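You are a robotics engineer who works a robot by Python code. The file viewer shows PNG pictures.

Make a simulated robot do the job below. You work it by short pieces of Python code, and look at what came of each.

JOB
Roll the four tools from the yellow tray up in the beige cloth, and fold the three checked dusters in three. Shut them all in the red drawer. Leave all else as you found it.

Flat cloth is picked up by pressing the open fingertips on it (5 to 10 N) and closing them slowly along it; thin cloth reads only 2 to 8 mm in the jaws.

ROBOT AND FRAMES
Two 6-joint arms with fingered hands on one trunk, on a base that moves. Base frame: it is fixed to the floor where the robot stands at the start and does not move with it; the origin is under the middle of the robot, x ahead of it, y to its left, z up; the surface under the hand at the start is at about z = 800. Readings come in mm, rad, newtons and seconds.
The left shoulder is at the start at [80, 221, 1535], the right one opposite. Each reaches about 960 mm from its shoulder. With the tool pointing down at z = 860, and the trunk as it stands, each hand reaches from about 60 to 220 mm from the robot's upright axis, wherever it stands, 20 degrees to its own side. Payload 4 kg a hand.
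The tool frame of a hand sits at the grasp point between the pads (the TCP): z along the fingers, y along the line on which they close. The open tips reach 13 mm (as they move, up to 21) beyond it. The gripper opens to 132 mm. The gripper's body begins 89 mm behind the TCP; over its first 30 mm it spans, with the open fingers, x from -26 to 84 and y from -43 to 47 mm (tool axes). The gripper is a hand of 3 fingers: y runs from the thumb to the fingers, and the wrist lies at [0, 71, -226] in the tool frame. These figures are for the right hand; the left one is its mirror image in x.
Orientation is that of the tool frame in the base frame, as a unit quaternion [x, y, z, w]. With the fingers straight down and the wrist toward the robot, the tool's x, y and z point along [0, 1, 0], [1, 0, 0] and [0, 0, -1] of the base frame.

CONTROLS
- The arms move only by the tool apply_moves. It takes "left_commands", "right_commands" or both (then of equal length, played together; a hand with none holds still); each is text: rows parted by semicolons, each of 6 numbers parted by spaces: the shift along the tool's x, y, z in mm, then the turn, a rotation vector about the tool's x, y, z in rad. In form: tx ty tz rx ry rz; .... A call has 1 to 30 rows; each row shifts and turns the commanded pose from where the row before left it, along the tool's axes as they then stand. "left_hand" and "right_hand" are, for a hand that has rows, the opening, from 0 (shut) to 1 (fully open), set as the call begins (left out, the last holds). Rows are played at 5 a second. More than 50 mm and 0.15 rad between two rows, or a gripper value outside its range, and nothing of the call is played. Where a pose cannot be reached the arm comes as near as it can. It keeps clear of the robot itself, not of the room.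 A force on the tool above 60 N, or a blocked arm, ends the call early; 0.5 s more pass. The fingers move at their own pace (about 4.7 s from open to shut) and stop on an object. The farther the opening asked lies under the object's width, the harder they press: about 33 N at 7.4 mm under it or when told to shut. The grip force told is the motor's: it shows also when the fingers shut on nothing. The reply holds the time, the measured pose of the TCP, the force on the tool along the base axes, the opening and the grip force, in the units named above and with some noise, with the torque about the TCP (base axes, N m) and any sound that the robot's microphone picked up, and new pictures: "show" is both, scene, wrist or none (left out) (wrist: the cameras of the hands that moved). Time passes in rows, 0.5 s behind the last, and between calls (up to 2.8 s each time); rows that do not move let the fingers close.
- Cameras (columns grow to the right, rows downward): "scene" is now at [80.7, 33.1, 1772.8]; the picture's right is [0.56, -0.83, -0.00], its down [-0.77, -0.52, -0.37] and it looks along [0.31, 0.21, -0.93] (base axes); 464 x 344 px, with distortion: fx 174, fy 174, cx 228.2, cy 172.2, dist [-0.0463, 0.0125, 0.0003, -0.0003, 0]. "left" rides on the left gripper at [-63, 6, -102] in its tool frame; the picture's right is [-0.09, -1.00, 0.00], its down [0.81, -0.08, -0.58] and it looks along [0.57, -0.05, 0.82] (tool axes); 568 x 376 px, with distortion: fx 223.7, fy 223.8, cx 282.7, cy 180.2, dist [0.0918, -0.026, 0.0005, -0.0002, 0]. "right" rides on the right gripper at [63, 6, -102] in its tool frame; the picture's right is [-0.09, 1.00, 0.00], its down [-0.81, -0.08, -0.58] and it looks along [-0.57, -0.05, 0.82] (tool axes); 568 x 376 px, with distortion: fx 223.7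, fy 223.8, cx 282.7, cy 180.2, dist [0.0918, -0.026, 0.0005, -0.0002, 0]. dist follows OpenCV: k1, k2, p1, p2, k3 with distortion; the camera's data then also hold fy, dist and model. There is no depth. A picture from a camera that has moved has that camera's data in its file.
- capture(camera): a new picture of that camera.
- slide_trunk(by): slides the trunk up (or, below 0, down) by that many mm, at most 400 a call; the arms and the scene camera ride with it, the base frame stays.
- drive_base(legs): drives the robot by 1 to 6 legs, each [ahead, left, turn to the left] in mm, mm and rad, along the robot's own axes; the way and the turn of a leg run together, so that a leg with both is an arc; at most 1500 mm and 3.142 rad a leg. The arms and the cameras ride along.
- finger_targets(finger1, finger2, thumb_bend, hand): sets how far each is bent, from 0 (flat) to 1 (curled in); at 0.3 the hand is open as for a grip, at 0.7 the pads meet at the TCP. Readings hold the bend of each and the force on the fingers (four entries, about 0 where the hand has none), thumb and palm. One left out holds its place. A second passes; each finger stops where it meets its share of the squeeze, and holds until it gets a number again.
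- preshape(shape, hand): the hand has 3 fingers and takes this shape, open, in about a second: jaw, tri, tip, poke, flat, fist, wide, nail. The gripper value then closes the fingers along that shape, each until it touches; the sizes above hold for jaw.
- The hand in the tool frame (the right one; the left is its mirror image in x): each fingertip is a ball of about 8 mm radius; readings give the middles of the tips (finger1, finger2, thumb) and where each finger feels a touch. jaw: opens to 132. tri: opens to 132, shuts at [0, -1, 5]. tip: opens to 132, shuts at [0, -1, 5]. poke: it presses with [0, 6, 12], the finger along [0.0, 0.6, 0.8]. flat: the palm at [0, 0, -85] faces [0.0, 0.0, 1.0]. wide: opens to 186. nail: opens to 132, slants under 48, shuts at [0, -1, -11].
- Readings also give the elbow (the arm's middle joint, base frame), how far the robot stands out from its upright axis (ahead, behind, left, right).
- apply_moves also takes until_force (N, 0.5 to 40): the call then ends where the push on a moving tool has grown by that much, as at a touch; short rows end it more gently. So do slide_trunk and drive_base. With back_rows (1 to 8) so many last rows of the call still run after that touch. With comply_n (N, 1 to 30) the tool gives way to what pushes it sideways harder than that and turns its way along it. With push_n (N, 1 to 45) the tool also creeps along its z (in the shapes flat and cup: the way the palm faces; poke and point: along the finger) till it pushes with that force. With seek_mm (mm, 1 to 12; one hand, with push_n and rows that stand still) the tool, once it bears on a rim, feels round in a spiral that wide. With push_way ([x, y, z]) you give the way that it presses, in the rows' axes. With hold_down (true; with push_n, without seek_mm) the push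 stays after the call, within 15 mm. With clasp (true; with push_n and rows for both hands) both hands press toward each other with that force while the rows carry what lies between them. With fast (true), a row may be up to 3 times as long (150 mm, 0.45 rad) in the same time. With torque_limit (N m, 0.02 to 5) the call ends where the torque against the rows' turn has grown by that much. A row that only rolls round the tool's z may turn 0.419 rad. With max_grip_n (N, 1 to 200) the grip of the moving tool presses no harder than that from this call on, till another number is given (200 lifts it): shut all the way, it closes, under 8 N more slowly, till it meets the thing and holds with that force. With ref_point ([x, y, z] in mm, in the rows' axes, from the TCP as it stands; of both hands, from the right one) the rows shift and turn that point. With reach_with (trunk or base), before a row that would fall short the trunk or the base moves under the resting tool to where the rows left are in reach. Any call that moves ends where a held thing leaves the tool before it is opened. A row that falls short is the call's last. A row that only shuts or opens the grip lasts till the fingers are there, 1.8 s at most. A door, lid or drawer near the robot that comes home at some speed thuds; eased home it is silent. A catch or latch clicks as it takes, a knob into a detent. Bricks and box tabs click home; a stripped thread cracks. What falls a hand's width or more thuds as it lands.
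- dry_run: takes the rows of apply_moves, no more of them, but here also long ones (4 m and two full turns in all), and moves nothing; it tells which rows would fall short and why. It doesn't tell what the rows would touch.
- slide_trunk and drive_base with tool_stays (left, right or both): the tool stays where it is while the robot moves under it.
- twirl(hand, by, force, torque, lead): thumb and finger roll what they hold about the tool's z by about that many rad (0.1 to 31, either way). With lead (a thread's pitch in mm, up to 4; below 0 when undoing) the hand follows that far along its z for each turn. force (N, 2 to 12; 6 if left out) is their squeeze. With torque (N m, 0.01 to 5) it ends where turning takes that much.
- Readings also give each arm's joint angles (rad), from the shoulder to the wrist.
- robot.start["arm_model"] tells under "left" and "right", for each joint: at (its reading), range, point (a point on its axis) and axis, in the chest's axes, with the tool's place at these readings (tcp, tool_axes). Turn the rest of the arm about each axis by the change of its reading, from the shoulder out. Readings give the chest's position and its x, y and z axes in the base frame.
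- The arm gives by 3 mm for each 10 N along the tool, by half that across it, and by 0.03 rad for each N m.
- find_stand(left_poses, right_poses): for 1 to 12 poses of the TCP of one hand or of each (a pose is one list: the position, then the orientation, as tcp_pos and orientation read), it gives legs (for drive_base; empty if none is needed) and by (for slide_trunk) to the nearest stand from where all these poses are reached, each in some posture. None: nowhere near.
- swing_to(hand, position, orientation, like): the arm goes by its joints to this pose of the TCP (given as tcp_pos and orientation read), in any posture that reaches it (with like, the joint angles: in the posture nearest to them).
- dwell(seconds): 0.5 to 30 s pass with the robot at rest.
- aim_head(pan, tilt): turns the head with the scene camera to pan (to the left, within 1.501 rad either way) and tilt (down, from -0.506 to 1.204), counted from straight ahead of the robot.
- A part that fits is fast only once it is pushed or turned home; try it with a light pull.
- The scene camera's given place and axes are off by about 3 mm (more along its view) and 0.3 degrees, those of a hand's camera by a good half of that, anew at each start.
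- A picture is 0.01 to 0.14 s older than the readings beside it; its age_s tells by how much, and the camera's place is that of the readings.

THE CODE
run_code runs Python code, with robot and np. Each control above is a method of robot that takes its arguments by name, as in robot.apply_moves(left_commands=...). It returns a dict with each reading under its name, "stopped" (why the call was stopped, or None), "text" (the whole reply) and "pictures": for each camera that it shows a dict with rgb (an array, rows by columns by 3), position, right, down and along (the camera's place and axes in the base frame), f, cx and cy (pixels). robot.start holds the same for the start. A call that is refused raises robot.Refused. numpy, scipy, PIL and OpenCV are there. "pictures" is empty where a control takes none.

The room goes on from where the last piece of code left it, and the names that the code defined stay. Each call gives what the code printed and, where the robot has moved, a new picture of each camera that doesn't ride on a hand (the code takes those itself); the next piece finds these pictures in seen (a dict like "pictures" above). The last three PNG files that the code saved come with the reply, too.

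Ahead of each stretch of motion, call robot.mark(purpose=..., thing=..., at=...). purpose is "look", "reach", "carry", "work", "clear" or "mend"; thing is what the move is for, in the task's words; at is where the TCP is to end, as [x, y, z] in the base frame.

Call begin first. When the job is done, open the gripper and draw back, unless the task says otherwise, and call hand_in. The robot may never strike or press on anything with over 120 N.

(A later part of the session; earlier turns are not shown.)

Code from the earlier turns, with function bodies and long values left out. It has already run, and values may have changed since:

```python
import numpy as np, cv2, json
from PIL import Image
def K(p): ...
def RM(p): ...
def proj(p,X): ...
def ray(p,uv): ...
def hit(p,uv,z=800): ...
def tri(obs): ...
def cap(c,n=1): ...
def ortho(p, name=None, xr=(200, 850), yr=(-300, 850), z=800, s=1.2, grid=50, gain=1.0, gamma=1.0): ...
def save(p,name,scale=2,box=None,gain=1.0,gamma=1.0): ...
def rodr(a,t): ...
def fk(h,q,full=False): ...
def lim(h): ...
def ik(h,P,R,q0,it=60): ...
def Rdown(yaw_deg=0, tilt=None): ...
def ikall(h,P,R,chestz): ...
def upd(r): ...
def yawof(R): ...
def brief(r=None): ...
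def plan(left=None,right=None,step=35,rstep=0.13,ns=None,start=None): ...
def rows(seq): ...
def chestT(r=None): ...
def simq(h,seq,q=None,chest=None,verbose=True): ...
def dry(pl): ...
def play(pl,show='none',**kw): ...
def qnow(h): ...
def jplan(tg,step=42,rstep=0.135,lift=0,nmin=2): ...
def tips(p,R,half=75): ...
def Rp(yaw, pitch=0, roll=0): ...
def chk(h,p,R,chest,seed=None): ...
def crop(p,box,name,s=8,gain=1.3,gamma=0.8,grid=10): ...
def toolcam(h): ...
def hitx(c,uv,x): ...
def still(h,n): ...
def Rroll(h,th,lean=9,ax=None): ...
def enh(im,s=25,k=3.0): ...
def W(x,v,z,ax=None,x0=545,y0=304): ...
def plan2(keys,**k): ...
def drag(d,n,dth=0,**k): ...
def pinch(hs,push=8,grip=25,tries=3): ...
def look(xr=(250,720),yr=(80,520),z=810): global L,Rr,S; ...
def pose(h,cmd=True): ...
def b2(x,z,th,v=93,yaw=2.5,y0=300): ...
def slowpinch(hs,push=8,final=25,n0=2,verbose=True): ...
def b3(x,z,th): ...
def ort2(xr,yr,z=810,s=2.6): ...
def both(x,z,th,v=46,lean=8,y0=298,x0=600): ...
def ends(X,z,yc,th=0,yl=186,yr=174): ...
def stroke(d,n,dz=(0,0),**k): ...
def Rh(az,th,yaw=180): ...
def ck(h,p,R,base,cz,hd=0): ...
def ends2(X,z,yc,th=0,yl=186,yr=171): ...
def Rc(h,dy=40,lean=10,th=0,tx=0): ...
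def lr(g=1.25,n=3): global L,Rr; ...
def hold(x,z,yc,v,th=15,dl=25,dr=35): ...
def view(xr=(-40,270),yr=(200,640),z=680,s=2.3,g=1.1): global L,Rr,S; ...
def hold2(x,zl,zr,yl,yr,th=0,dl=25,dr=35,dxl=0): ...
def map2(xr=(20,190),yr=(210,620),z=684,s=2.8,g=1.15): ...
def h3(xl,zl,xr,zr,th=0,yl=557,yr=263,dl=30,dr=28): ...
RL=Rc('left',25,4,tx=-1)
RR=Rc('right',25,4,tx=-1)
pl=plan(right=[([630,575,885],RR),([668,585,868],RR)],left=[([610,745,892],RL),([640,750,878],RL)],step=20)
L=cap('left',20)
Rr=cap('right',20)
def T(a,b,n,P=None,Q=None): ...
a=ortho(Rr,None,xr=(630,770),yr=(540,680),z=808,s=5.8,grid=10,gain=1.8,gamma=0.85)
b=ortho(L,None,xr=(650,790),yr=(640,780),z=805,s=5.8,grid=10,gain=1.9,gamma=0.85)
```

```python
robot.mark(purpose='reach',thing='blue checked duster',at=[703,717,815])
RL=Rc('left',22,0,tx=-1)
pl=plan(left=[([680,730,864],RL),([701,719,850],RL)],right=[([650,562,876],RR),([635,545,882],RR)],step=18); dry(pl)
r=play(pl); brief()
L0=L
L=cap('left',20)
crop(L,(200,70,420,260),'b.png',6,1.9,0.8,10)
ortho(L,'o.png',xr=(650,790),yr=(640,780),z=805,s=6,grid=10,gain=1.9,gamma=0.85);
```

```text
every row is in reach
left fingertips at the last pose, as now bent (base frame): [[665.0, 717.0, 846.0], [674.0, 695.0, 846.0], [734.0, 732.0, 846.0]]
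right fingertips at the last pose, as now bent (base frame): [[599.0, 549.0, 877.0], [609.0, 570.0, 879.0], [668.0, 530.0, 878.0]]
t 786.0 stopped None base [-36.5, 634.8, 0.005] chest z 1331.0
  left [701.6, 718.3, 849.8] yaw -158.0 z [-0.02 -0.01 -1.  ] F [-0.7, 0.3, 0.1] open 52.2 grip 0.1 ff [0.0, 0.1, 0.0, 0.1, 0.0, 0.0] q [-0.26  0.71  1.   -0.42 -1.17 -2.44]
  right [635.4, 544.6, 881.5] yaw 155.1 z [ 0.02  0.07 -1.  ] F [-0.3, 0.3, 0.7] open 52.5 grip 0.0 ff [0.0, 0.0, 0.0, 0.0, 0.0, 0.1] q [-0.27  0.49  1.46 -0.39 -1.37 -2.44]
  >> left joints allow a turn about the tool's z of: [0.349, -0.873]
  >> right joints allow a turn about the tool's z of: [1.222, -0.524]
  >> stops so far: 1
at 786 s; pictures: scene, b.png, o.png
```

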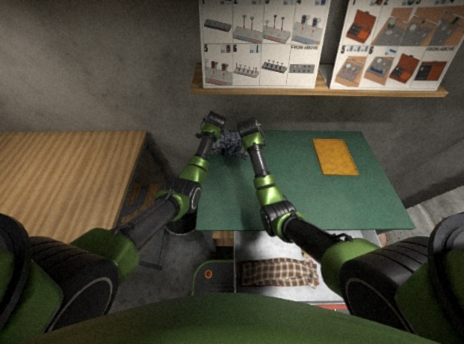

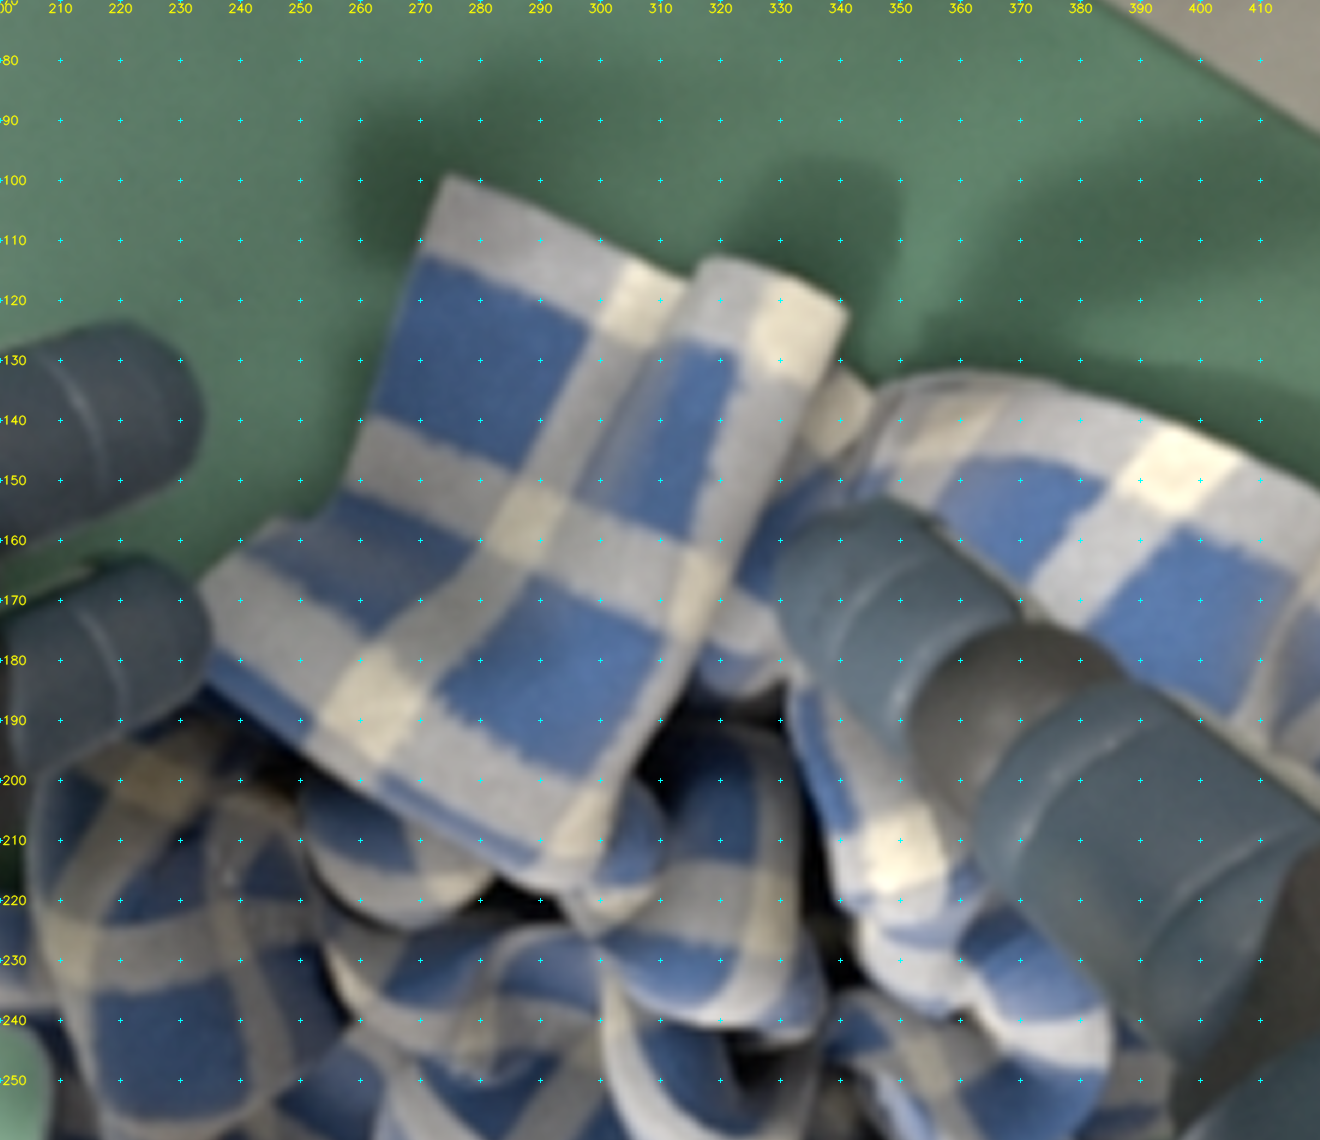

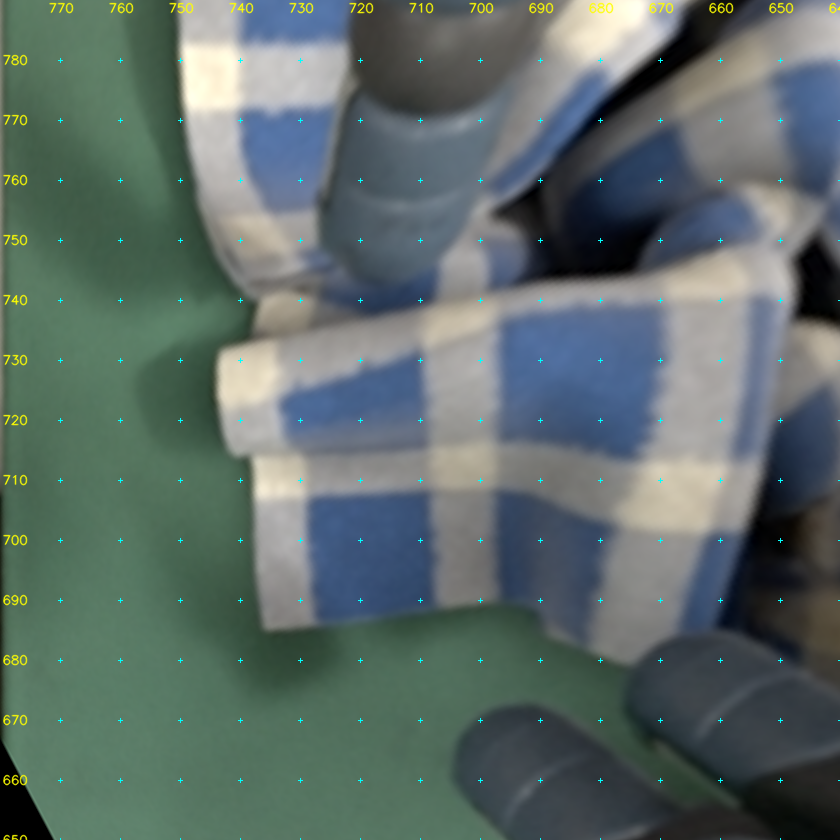

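```python
def atF(h,F,dy,tx,half=26.5):
    R=Rc(h,dy,0,0,tx); return (np.array(F,float)-R@np.array([0,half,5.]),R)
pl=plan(left=[atF('left',[694,713,826],15,22),atF('left',[694,713,813],15,22)],step=[10,6]); dry(pl)
r=play(pl,left_hand=0.28); brief(); print(r['left_fingertips'])
robot.mark(purpose='work',thing='blue checked duster',at=[672,720,815])
pl=plan(left=[atF('left',[694,713,813],15,22),atF('left',[660,714,813],15,20),atF('left',[646,714,813],15,10)],ns=[3,5,3])
r=play(pl,push_n=3); brief()
L=cap('left',8)
crop(L,(170,70,420,260),'b.png',5,1.9,0.8,10)
ortho(L,'o.png',xr=(620,760),yr=(640,780),z=803,s=6,grid=10,gain=1.9,gamma=0.85);
```

```text
every row is in reach
left fingertips at the last pose, as now bent (base frame): [[684.0, 723.0, 811.0], [690.0, 700.0, 811.0], [748.0, 728.0, 838.0]]
t 788.3 stopped None base [-36.5, 634.8, 0.005] chest z 1331.0
  left [715.9, 718.9, 828.1] yaw -164.9 z [ 0.36  0.1  -0.93] F [0.3, -0.2, -0.7] open 36.5 grip 0.0 ff [0.0, 0.0, 0.1, 0.0, 0.1, 0.0] q [-0.32  0.49  1.17 -0.74 -0.81 -2.28]
  right [635.4, 544.8, 881.7] yaw 155.1 z [ 0.02  0.07 -1.  ] F [-0.6, 0.8, 0.7] open 52.5 grip 0.1 ff [0.1, 0.0, 0.0, 0.1, 0.0, 0.0] q [-0.27  0.49  1.46 -0.39 -1.37 -2.44]
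  >> left joints allow a turn about the tool's z of: [0.349, -1.745]
  >> stops so far: 1
[[-12.2, 26.1, 4.6], [12.2, 25.8, 5.0], [-0.2, -26.9, 4.3]]
t 791.2 stopped None base [-36.5, 634.8, 0.005] chest z 1331.0
  left [677.2, 721.4, 820.3] yaw -165.0 z [ 0.18  0.05 -0.98] F [5.9, 1.3, 8.0] open 36.8 grip 0.1 ff [0.1, 0.0, 0.0, 0.0, 0.1, 0.0] q [-0.3   0.48  1.25 -0.51 -0.98 -2.46]
  right [635.4, 544.9, 881.9] yaw 155.2 z [ 0.02  0.07 -1.  ] F [-0.9, 0.4, 0.6] open 52.5 grip 0.0 ff [0.1, 0.0, 0.0, 0.0, 0.0, 0.0] q [-0.27  0.49  1.46 -0.39 -1.37 -2.44]
  >> left joints allow a turn about the tool's z of: [0.349, -1.745]
  >> stops so far: 1
at 791 s; pictures: scene, b.png, o.png
```

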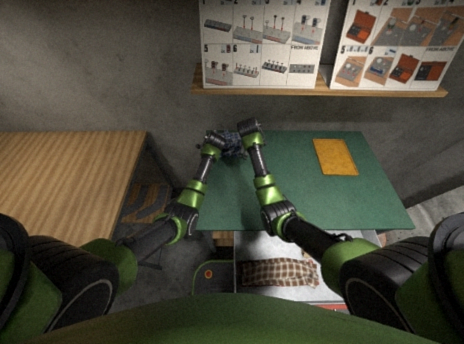

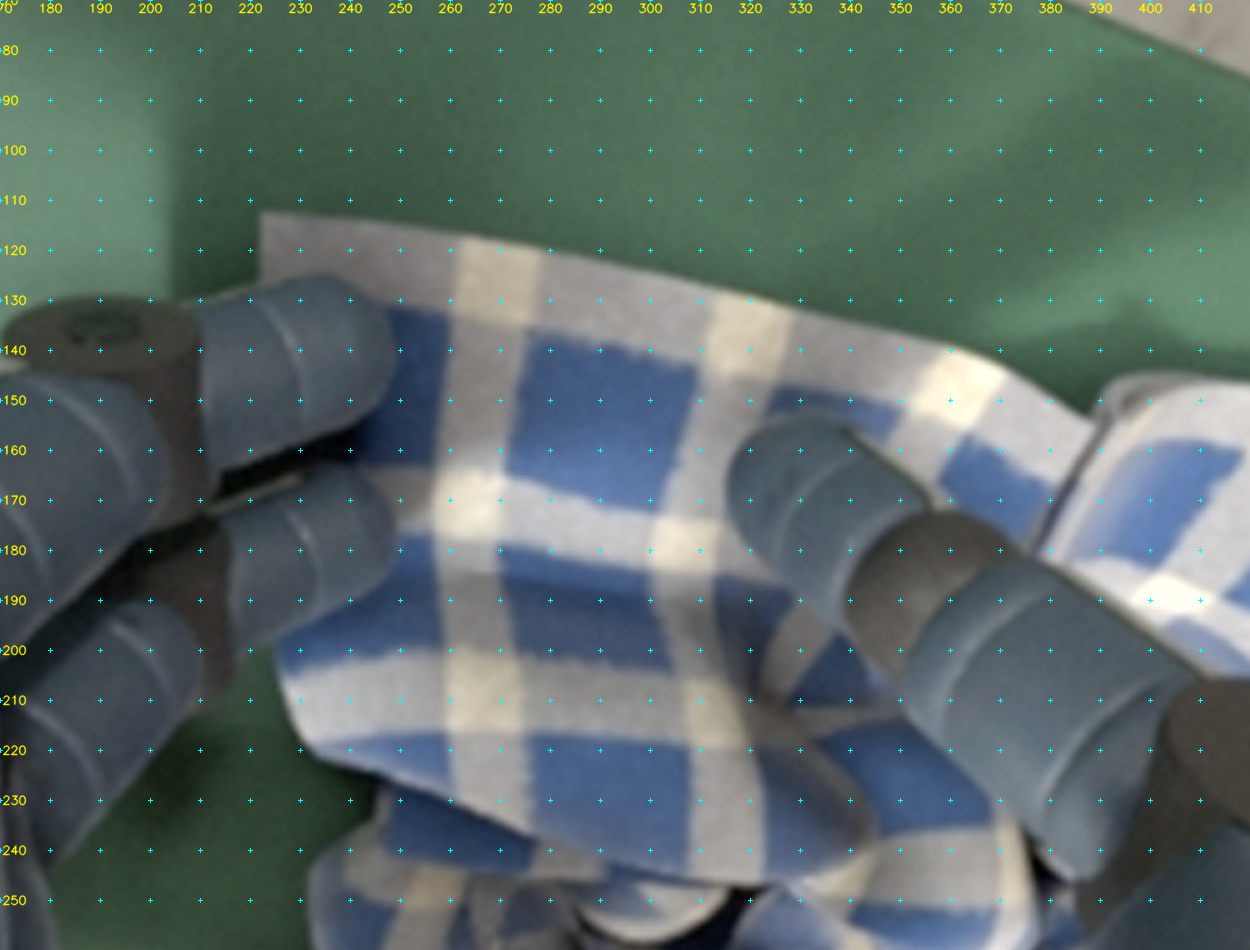

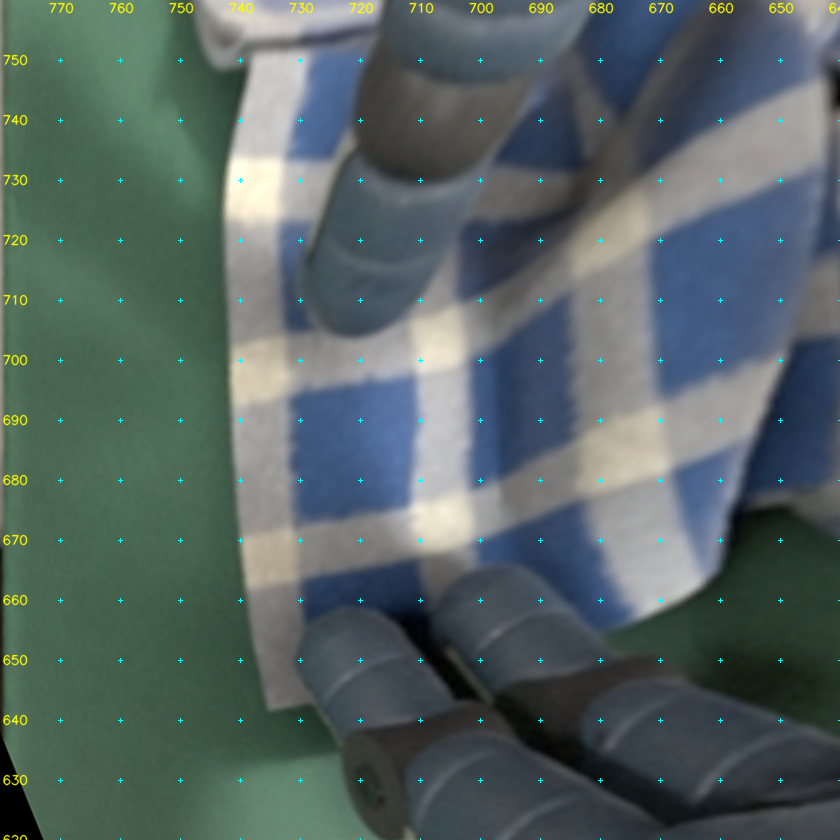

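```python
robot.mark(purpose='reach',thing='blue checked duster',at=[674,721,815])
pl=plan(left=[atF('left',[648,714,810],15,-1)],ns=[4]); dry(pl)
r=play(pl); brief()
r=slowpinch('left',push=8,final=25); brief()
L=cap('left',8)
crop(L,(170,70,420,260),'b.png',5,1.9,0.8,10)
```

```text
every row is in reach
left fingertips at the last pose, as now bent (base frame): [[642.0, 726.0, 807.0], [649.0, 703.0, 806.0], [697.0, 728.0, 806.0]]
t 792.6 stopped None base [-36.5, 634.8, 0.005] chest z 1331.0
  left [673.3, 720.7, 816.0] yaw -165.0 z [-0.02 -0.01 -1.  ] F [2.6, 0.6, 8.1] open 41.8 grip 16.2 ff [0.1, 0.0, 0.1, 0.1, 0.0, 0.1] q [-0.26  0.59  1.1  -0.36 -1.1  -2.55]
  right [635.1, 544.8, 882.0] yaw 155.1 z [ 0.02  0.07 -1.  ] F [-0.4, 0.5, 0.9] open 52.5 grip 0.1 ff [0.0, 0.1, 0.0, 0.0, 0.0, 0.0] q [-0.27  0.49  1.46 -0.39 -1.37 -2.44]
  >> left joints allow a turn about the tool's z of: [0.349, -1.222]
  >> stops so far: 1
  slow 0  [(13.0, 6.8, 9.3)]
  firm  [(8.1, 24.9, 3.3)]
t 796.0 stopped None base [-36.5, 634.8, 0.005] chest z 1331.0
  left [671.3, 721.1, 812.9] yaw -165.0 z [-0.02 -0.01 -1.  ] F [-0.6, 0.0, 3.3] open 8.1 grip 24.9 ff [0.0, 0.0, 0.0, 0.0, 0.0, 0.0] q [-0.26  0.59  1.1  -0.36 -1.1  -2.55]
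  right [635.3, 544.8, 882.0] yaw 155.1 z [ 0.02  0.07 -1.  ] F [-0.7, 0.4, 0.2] open 52.5 grip 0.1 ff [0.0, 0.0, 0.0, 0.0, 0.0, 0.1] q [-0.27  0.49  1.46 -0.39 -1.37 -2.44]
  >> left joints allow a turn about the tool's z of: [0.349, -1.222]
  >> stops so far: 1
at 796 s; pictures: scene, b.png
```

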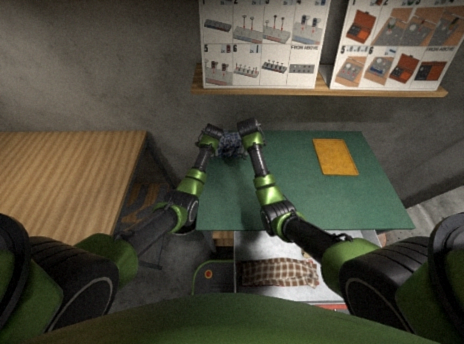

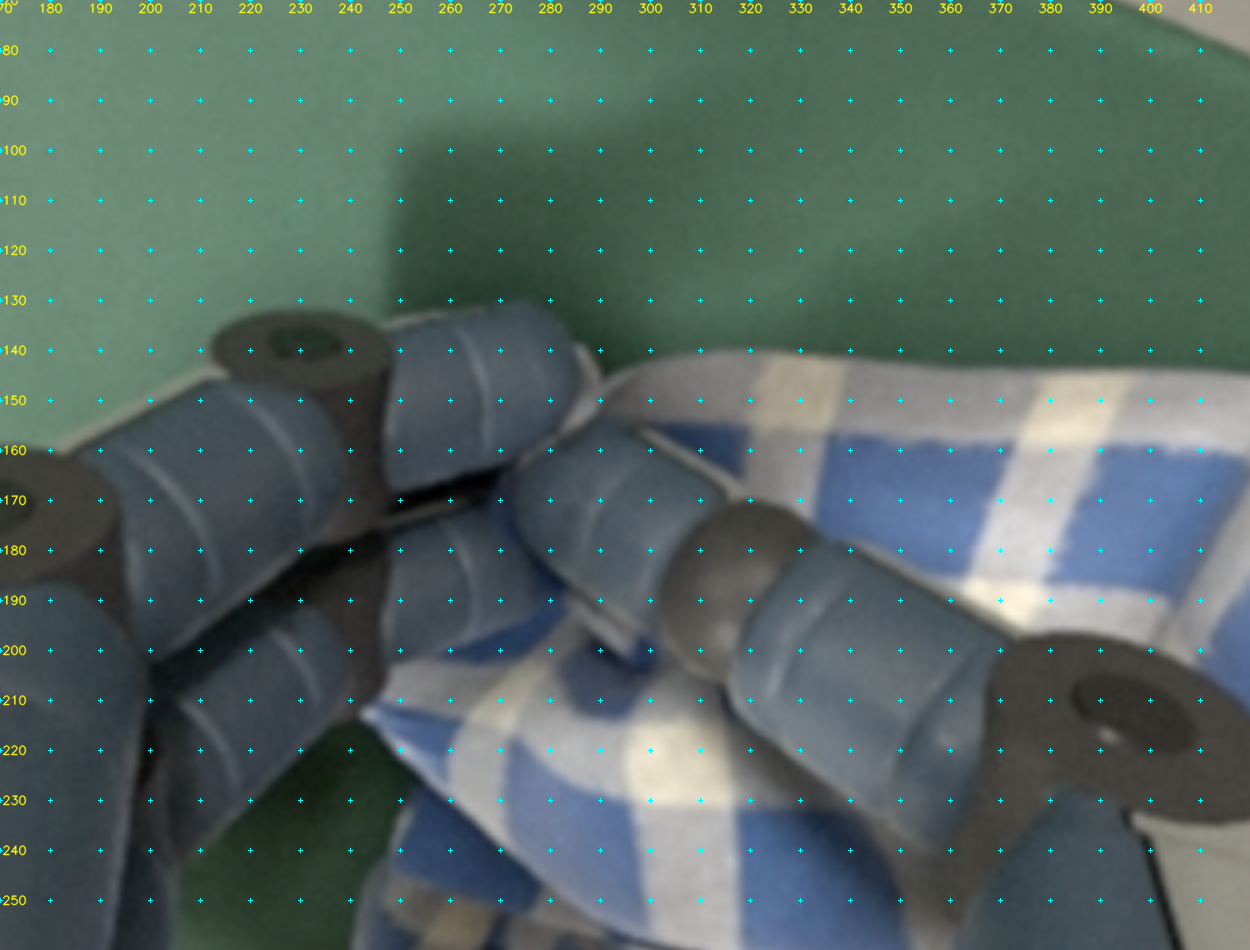

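```python
robot.mark(purpose='work',thing='blue checked duster',at=[565,895,860])
RL=pose('left')[1]
pl=plan(left=[([670,722,826],RL),([640,770,850],Rc('left',20,0)),([565,895,860],Rc('left',28,0))],right=[([637,547,882],RR),([650,560,878],RR),([665,578,872],RR)],step=[6,16,20]); dry(pl)
r=play(pl); brief()
lr(1.4,10); S=cap('scene',16); ortho(S,'o2.png',xr=(480,900),yr=(500,940),z=805,s=2.4,grid=20,gain=1.6,gamma=0.85)
ortho(Rr,'o.png',xr=(610,810),yr=(530,750),z=805,s=4.6,grid=10,gain=1.7,gamma=0.85);
```

```text
every row is in reach
left fingertips at the last pose, as now bent (base frame): [[553.0, 902.0, 858.0], [564.0, 881.0, 857.0], [568.0, 897.0, 860.0]]
right fingertips at the last pose, as now bent (base frame): [[629.0, 582.0, 867.0], [639.0, 603.0, 869.0], [698.0, 563.0, 868.0]]
t 800.3 stopped None base [-36.5, 634.8, 0.005] chest z 1331.0
  left [565.1, 895.0, 859.8] yaw -152.0 z [-0.01  0.01 -1.  ] F [-0.3, -0.1, 0.2] open 7.8 grip 25.8 ff [0.0, 0.0, 0.1, 0.0, 0.0, 0.0] q [ 0.01  0.26  1.74 -0.31 -1.37 -2.71]
  right [664.7, 577.7, 871.9] yaw 155.0 z [ 0.01  0.07 -1.  ] F [-0.5, 0.2, 0.6] open 52.5 grip 0.0 ff [0.0, 0.0, 0.0, 0.1, 0.0, 0.0] q [-0.31  0.6   1.25 -0.41 -1.3  -2.37]
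  >> left joints allow a turn about the tool's z of: [0.175, -1.222]
  >> right joints allow a turn about the tool's z of: [1.571, -0.524]
  >> stops so far: 1
at 801 s; pictures: scene, lr.png, o2.png, o.png
```

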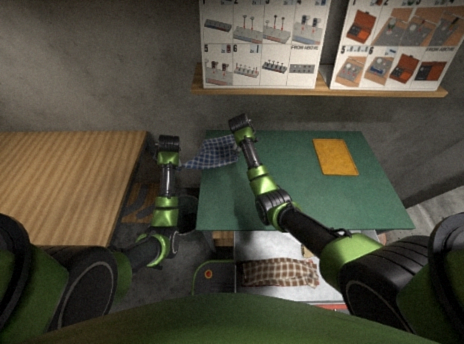

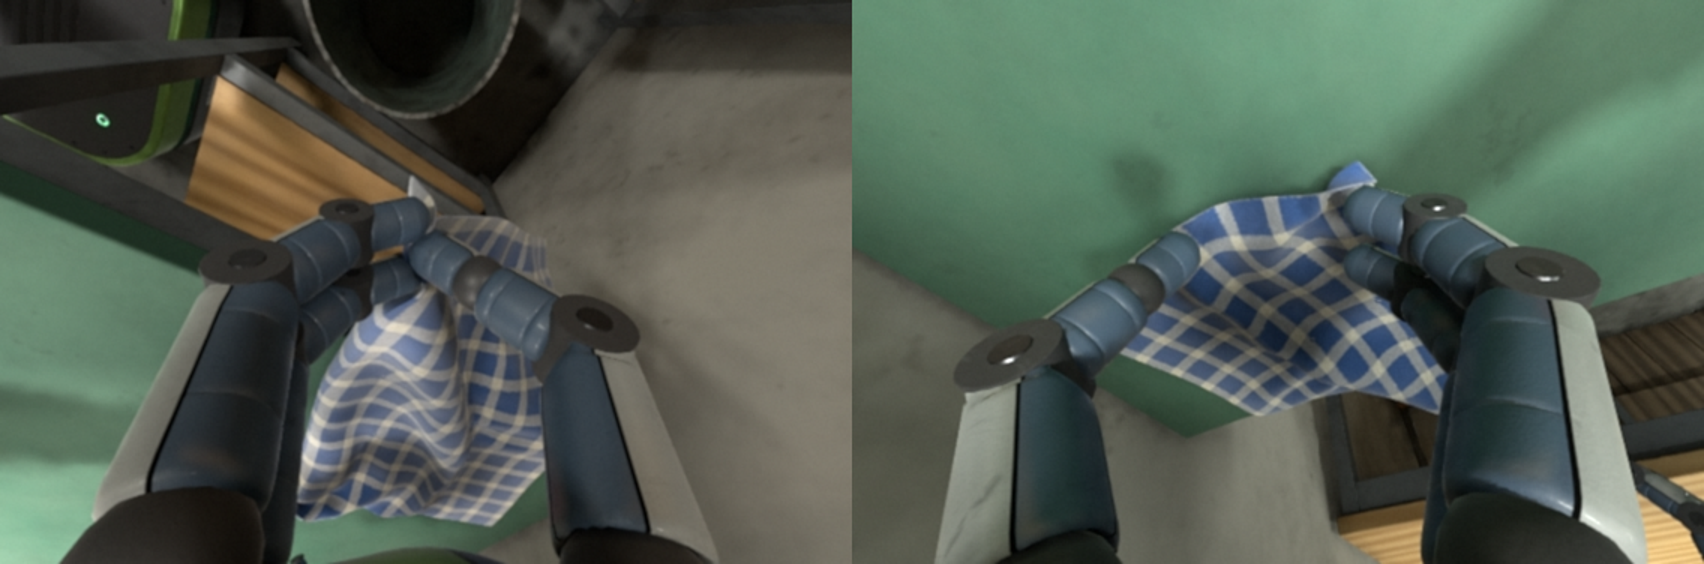

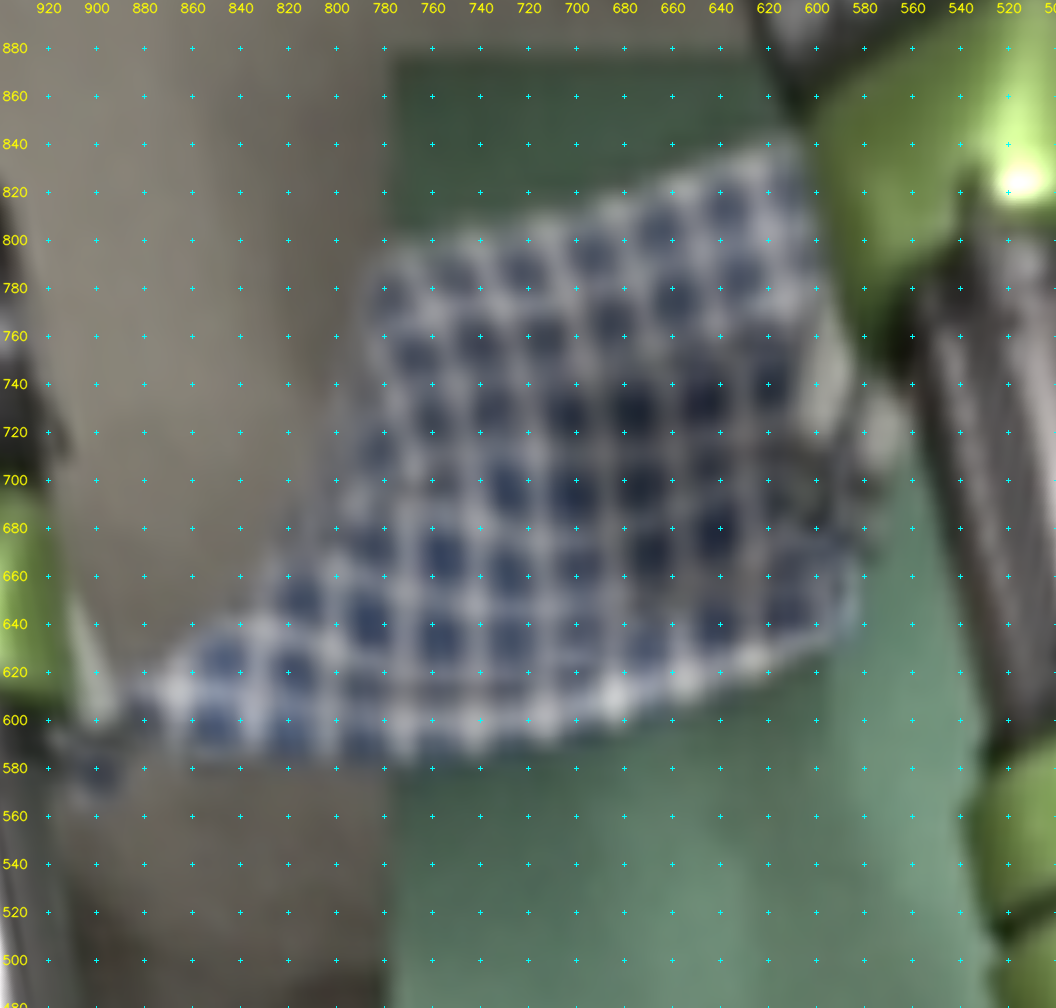

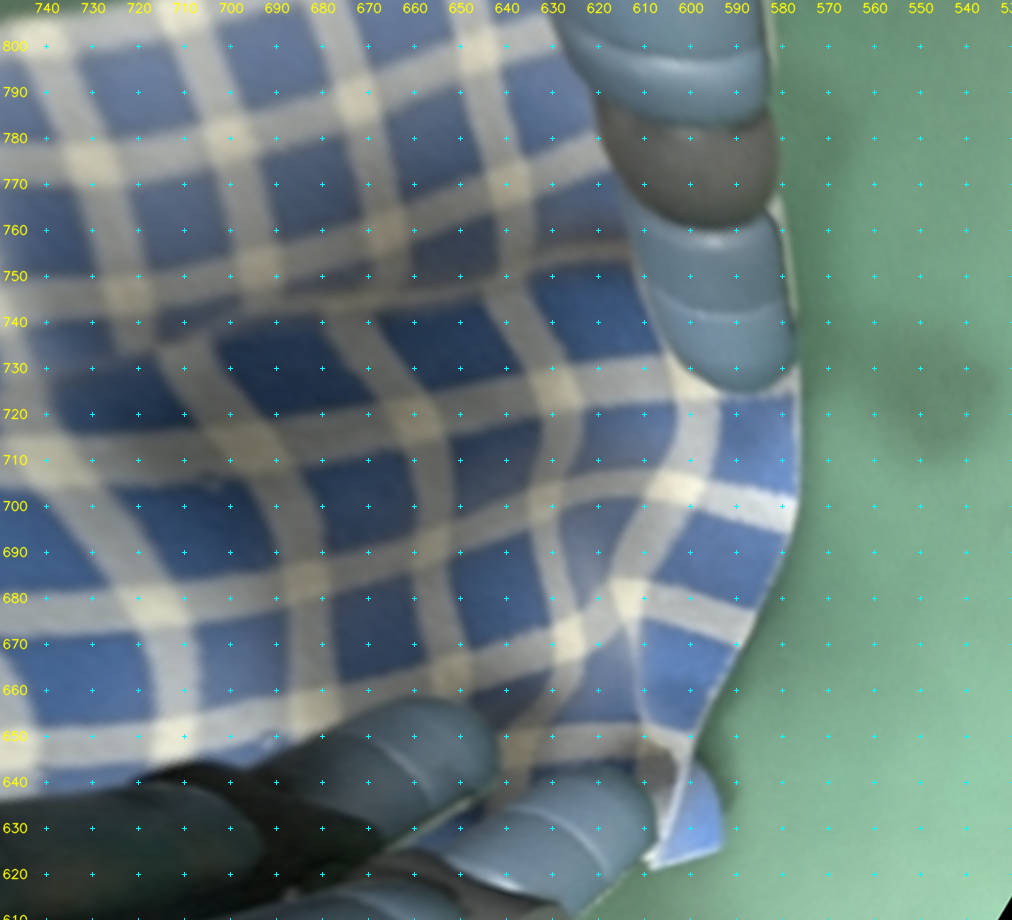

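```python
robot.mark(purpose='reach',thing='blue checked duster',at=[640,610,815])
R1=Rr
pl=plan(right=[([622,598,866],Rc('right',20,0,tx=-1))],step=18); dry(pl)
r=play(pl); brief()
Rr=cap('right',20); L=cap('left',20)
crop(Rr,(190,70,400,260),'a.png',6,1.6,0.85,10)
crop(L,(185,255,290,360),'b.png',8,1.5,0.85,10)
crop(R1,(280,95,370,185),'c.png',9,1.6,0.85,10)
```

```text
every row is in reach
right fingertips at the last pose, as now bent (base frame): [[586.0, 598.0, 862.0], [594.0, 621.0, 862.0], [656.0, 586.0, 862.0]]
t 802.1 stopped None base [-36.5, 634.8, 0.005] chest z 1331.0
  left [565.0, 894.8, 860.1] yaw -152.0 z [-0.01  0.01 -1.  ] F [-0.2, 0.3, -0.1] open 7.8 grip 25.2 ff [0.1, 0.0, 0.1, 0.0, 0.0, 0.0] q [ 0.01  0.26  1.74 -0.31 -1.37 -2.71]
  right [622.1, 597.7, 866.5] yaw 159.9 z [-0.01  0.01 -1.  ] F [-0.6, 0.3, 0.6] open 52.5 grip 0.1 ff [0.0, 0.0, 0.0, 0.0, 0.0, 0.0] q [-0.38  0.51  1.38 -0.45 -1.36 -2.43]
  >> right joints allow a turn about the tool's z of: [1.396, -0.524]
  >> stops so far: 1
at 802 s; pictures: scene, a.png, b.png, c.png
```

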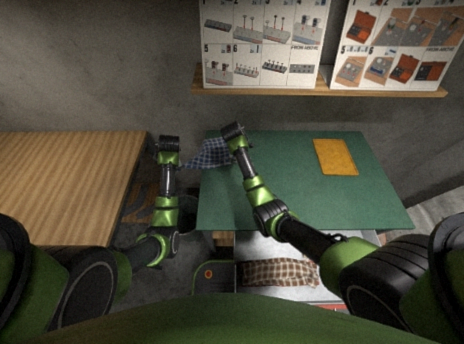

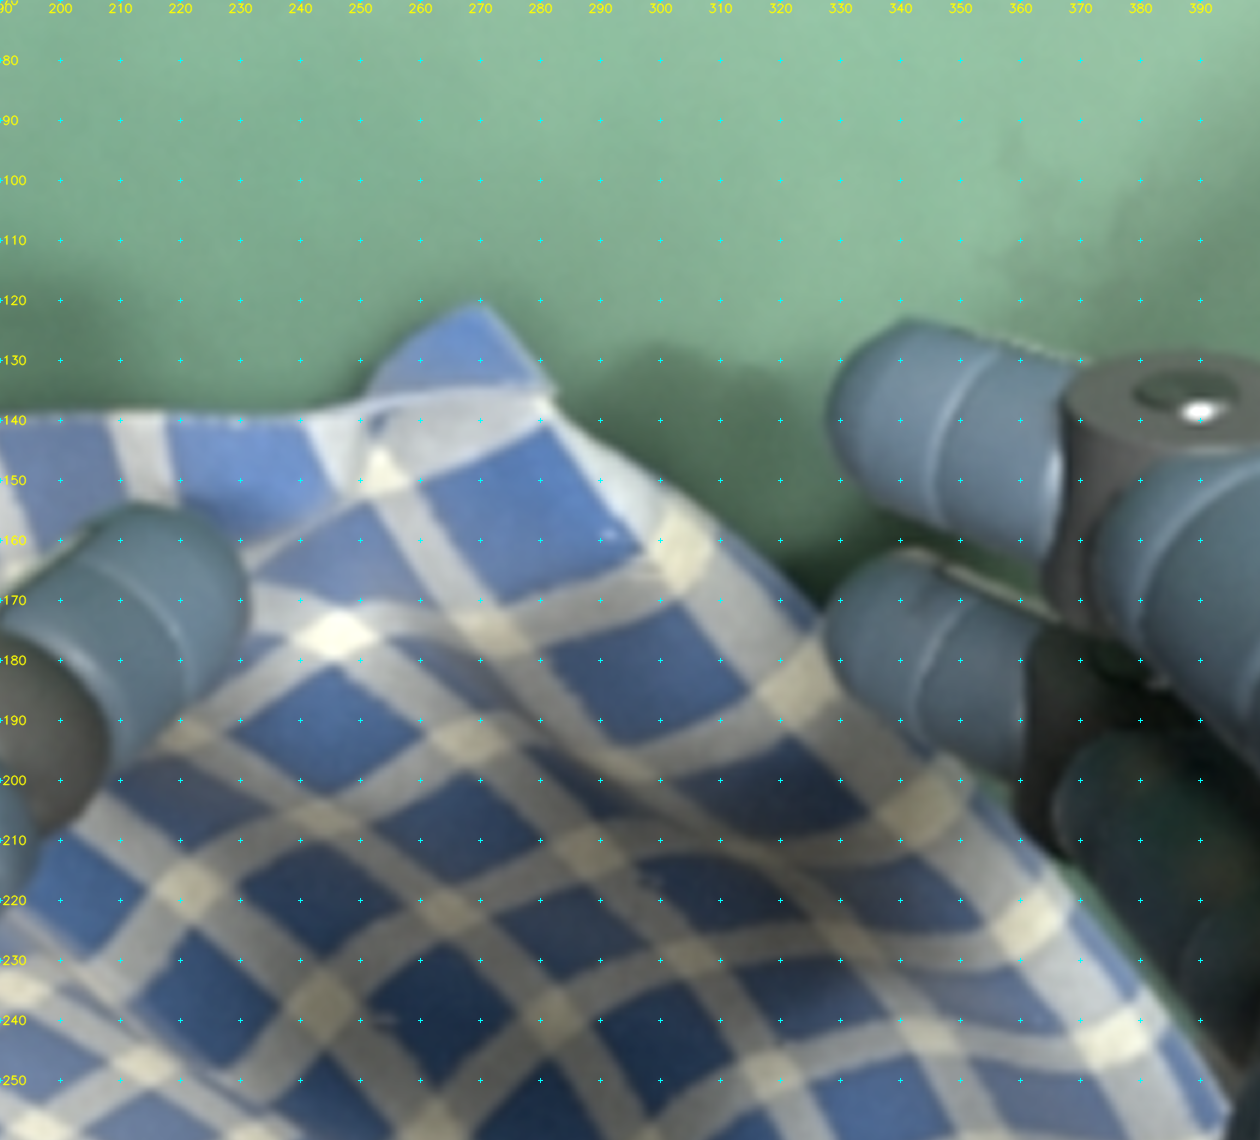

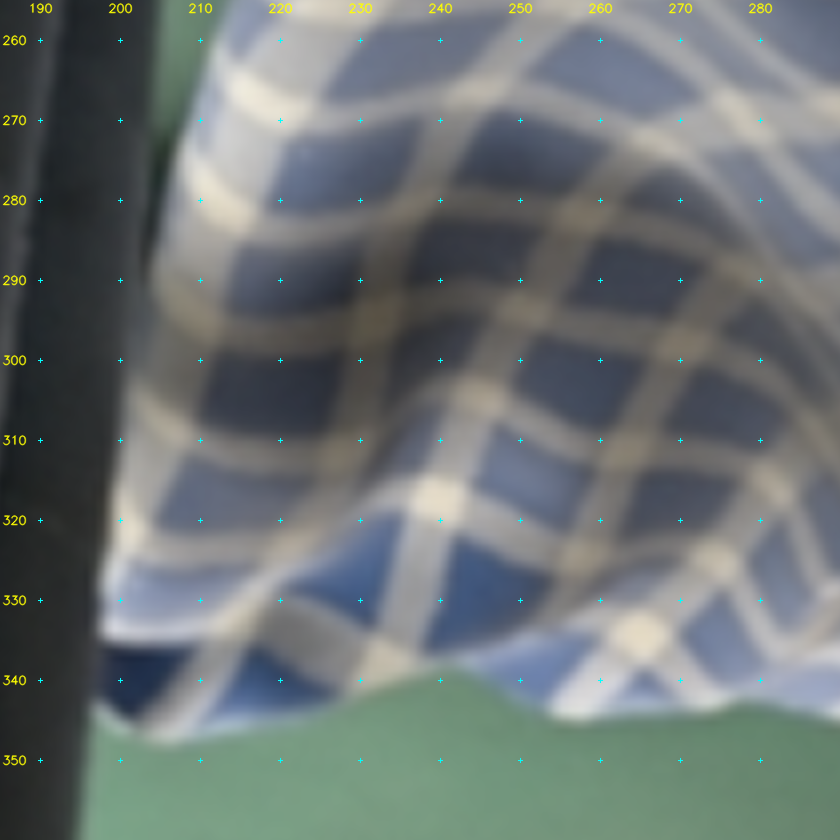

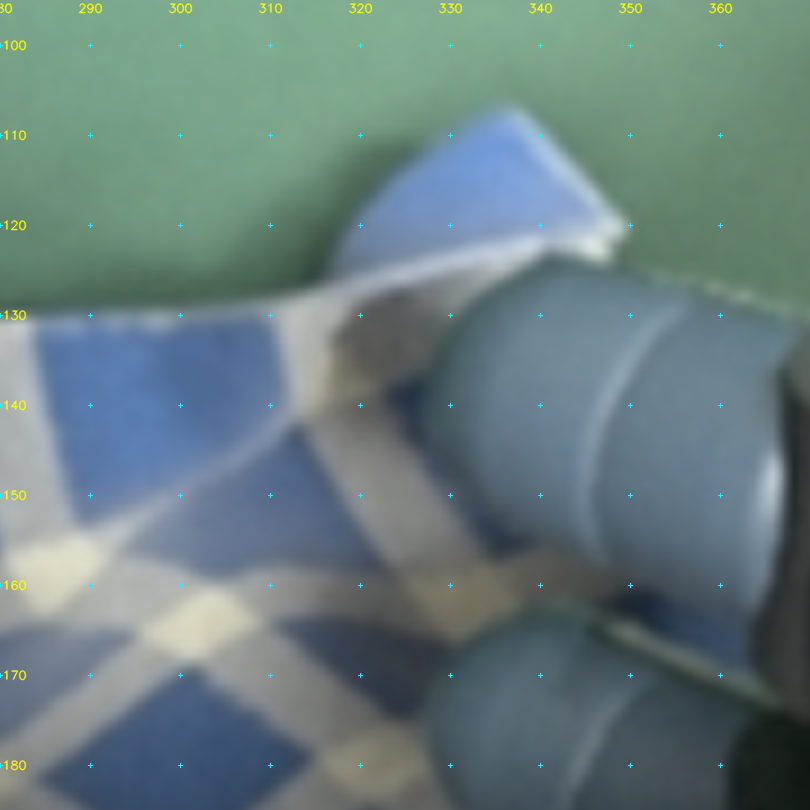

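```python
for n,a,b in [('tip',(270,120.5),(337,107)),('foldpt',(283,135),(350,121)),('p2edge',(241,139),(310,129)),('p3edge',(213,138.5),(280,130)),('12x2',(253,148),(315,139)),('11x2',(272,175),(331,161)),('11x3',(246,176),(301,164)),('10x3',(268,193),(321,180)),('flapfar',(251,136),(316.5,126))]:
    T(a,b,n,Rr,R1)
for n,a,b in [('11x1',(302,160),(200,321)),('10x1',(323,184),(205,307)),('9x1',(342,205),(209,294)),('8x1',(361,224),(212,281)),('7x1',(376,243),(218,268)),('11x2',(272,175),(221,323)),('11x3',(246,176),(240,317))]:
    T(a,b,n,Rr,L)
```

```text
tip [626. 586. 821.] [0.2 0.2]
foldpt [622. 598. 825.] [0.1 0.1]
p2edge [648. 586. 830.] [0. 0.]
p3edge [667. 580. 823.] [0.5 0.5]
12x2 [649. 602. 817.] [1.2 1.2]
11x2 [647. 629. 815.] [0.4 0.4]
11x3 [673. 628. 801.] [0.4 0.4]
10x3 [665. 655. 800.] [0.2 0.2]
flapfar [643. 590. 822.] [0.5 0.5]
11x1 [618. 624. 820.] [1.4 0.9]
10x1 [611. 654. 818.] [1.5 1. ]
9x1 [603. 683. 818.] [1.5 1.2]
8x1 [595. 712. 820.] [1.2 1. ]
7x1 [589. 740. 823.] [0.7 0.7]
11x2 [645. 627. 818.] [1.7 1.1]
11x3 [670. 627. 804.] [1.3 0.8]
at 802 s; pictures: none, as the robot has not moved
```

```python
robot.mark(purpose='work',thing='blue checked duster',at=[745,610,826])
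RL=pose('left')[1]
hf=34
pl=plan(right=[atF('right',[660,620,848],15,14,hf),atF('right',[675,621,826],15,20,hf),atF('right',[675,621,813],15,20,hf)],left=[([570,888,857],RL),([575,882,853],RL),([578,878,850],RL)],step=[24,12,6]); dry(pl)
r=play(pl); brief()
p,R=pose('right')
pl=plan(right=[(p,R),(p+[42,-3,0],R)],ns=[3,6]); dry(pl)
r=play(pl,push_n=3); brief()
p,R=pose('right')
robot.mark(purpose='reach',thing='blue checked duster',at=[645,605,815])
pl=plan(right=[(p+[-3,0,22],R),([700,606,862],Rc('right',15,0,0,8)),([640,600,858],Rc('right',15,0,0,-1))],step=[11,22,18]); 
r=play(pl,right_hand=0.3); brief()
Rr=cap('right',16); L=cap('left',10)
crop(Rr,(170,70,400,260),'a.png',6,1.6,0.85,10)
ortho(Rr,'o.png',xr=(590,750),yr=(540,700),z=803,s=5.6,grid=10,gain=1.7,gamma=0.85);
```

```text
every row is in reach
left fingertips at the last pose, as now bent (base frame): [[566.0, 885.0, 848.0], [577.0, 864.0, 847.0], [581.0, 880.0, 850.0]]
right fingertips at the last pose, as now bent (base frame): [[672.0, 610.0, 812.0], [678.0, 633.0, 812.0], [738.0, 605.0, 837.0]]
t 804.2 stopped None base [-36.5, 634.8, 0.005] chest z 1331.0
  left [578.1, 877.8, 850.1] yaw -151.8 z [-0.01  0.01 -1.  ] F [-0.8, 0.6, 0.6] open 7.8 grip 25.4 ff [0.0, 0.1, 0.1, 0.0, 0.1, 0.0] q [-0.03  0.29  1.68 -0.34 -1.35 -2.66]
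  right [704.3, 613.7, 828.9] yaw 165.2 z [ 0.33 -0.09 -0.94] F [-1.0, 0.5, 0.6] open 52.8 grip 0.1 ff [0.0, 0.0, 0.0, 0.0, 0.0, 0.0] q [-0.43  0.55  1.09 -0.79 -0.89 -2.19]
  >> left joints allow a turn about the tool's z of: [0.175, -1.222]
  >> right joints allow a turn about the tool's z of: [1.222, -0.524]
  >> stops so far: 1
every row is in reach
right fingertips at the last pose, as now bent (base frame): [[714.0, 607.0, 813.0], [720.0, 630.0, 812.0], [780.0, 602.0, 837.0]]
t 806.6 stopped None base [-36.5, 634.8, 0.005] chest z 1331.0
  left [577.9, 877.8, 850.2] yaw -151.8 z [-0.01  0.01 -1.  ] F [-0.9, 0.7, 0.4] open 7.8 grip 25.3 ff [0.0, 0.0, 0.0, 0.1, 0.0, 0.0] q [-0.03  0.29  1.68 -0.34 -1.35 -2.66]
  right [746.4, 611.3, 828.1] yaw 165.2 z [ 0.33 -0.09 -0.94] F [-1.6, 1.0, 0.0] open 52.8 grip 0.0 ff [0.0, 0.0, 0.1, 0.1, 0.0, 0.0] q [-0.39  0.7   0.84 -0.84 -0.79 -2.11]
  >> right joints allow a turn about the tool's z of: [0.698, -0.524]
  >> stops so far: 1
t 809.1 stopped None base [-36.5, 634.8, 0.005] chest z 1331.0
  left [577.9, 877.7, 850.3] yaw -151.8 z [-0.01  0.01 -1.  ] F [-1.0, 0.5, 0.3] open 7.8 grip 24.8 ff [0.0, 0.0, 0.0, 0.1, 0.0, 0.0] q [-0.03  0.29  1.68 -0.34 -1.35 -2.66]
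  right [639.5, 599.5, 858.4] yaw 165.0 z [-0.02  0.   -1.  ] F [-0.1, 0.2, 0.7] open 40.0 grip 0.1 ff [0.1, 0.1, 0.0, 0.1, 0.1, 0.0] q [-0.37  0.55  1.29 -0.4  -1.29 -2.51]
  >> right joints allow a turn about the tool's z of: [1.571, -0.349]
  >> stops so far: 1
at 809 s; pictures: scene, a.png, o.png
```

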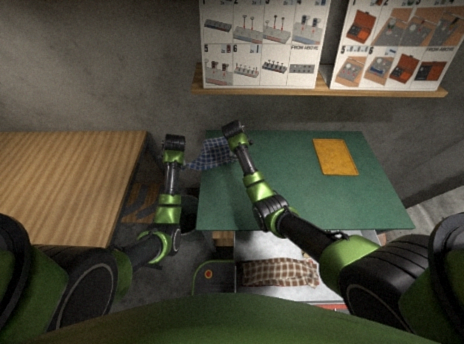

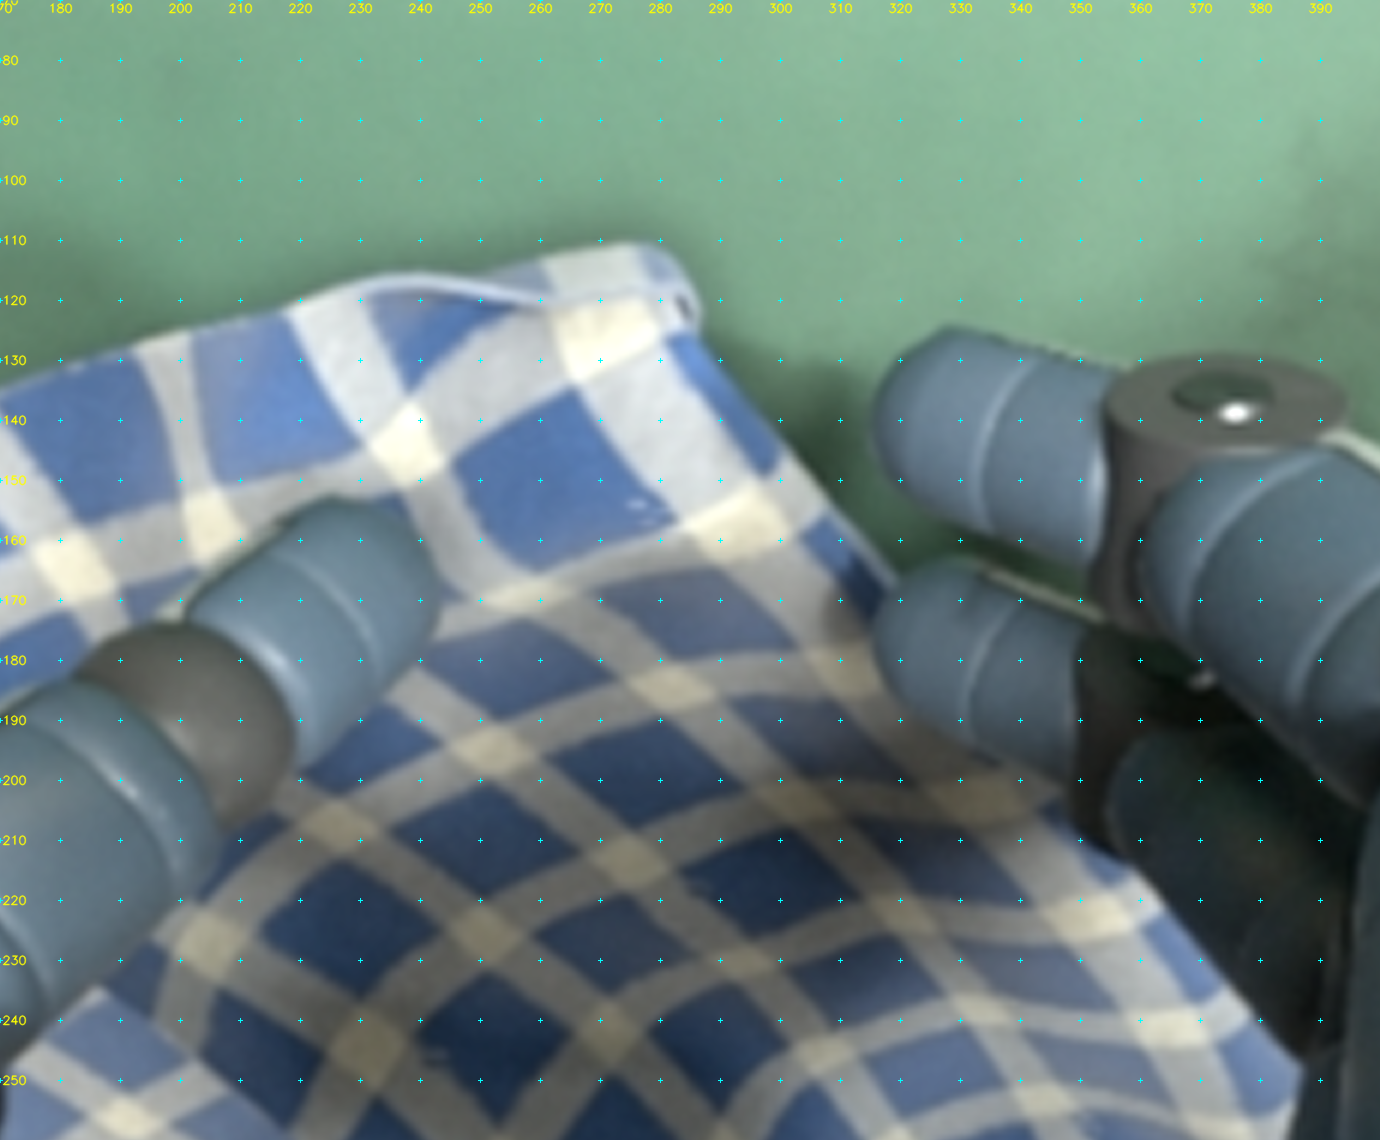

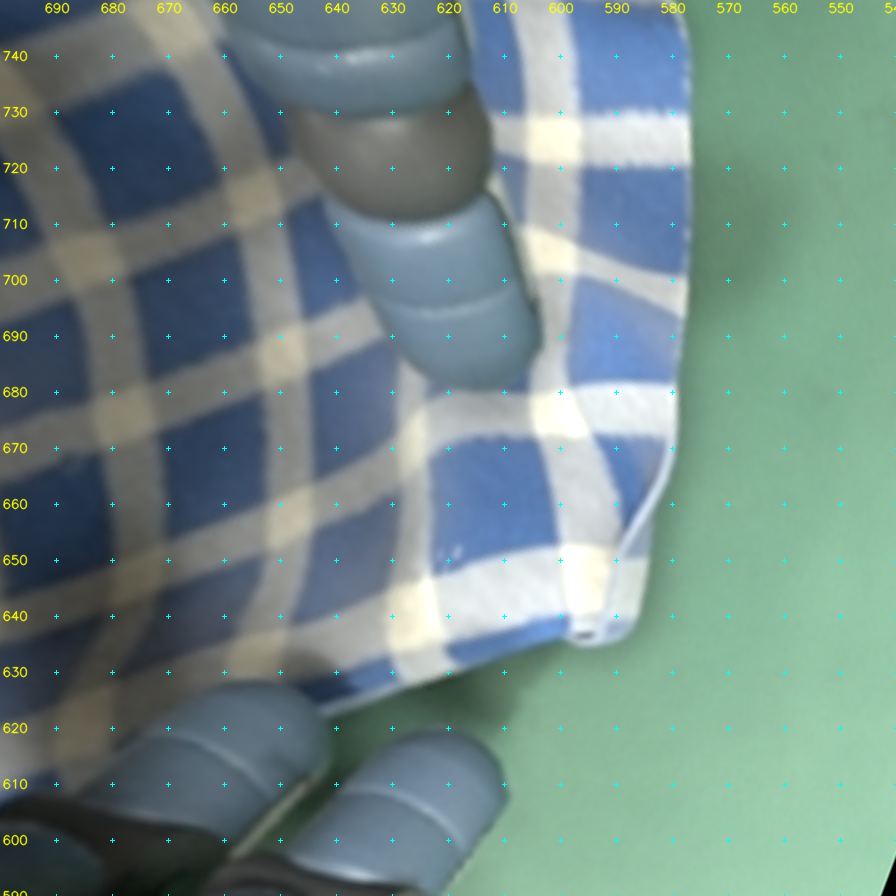

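```python
L=cap('left',30)
crop(L,(175,255,290,365),'b.png',9,1.6,0.85,10)
S=cap('scene',30); ortho(S,'o2.png',xr=(560,760),yr=(560,900),z=810,s=3.6,grid=20,gain=1.8,gamma=0.85);
print(L['position'],Rr['position'],S['position'])
```

```text
[542.9 930.  953.7] [620.5 539.7 960.6] [  65.5  633.5 1580.6]
at 809 s; pictures: b.png, o2.png
```

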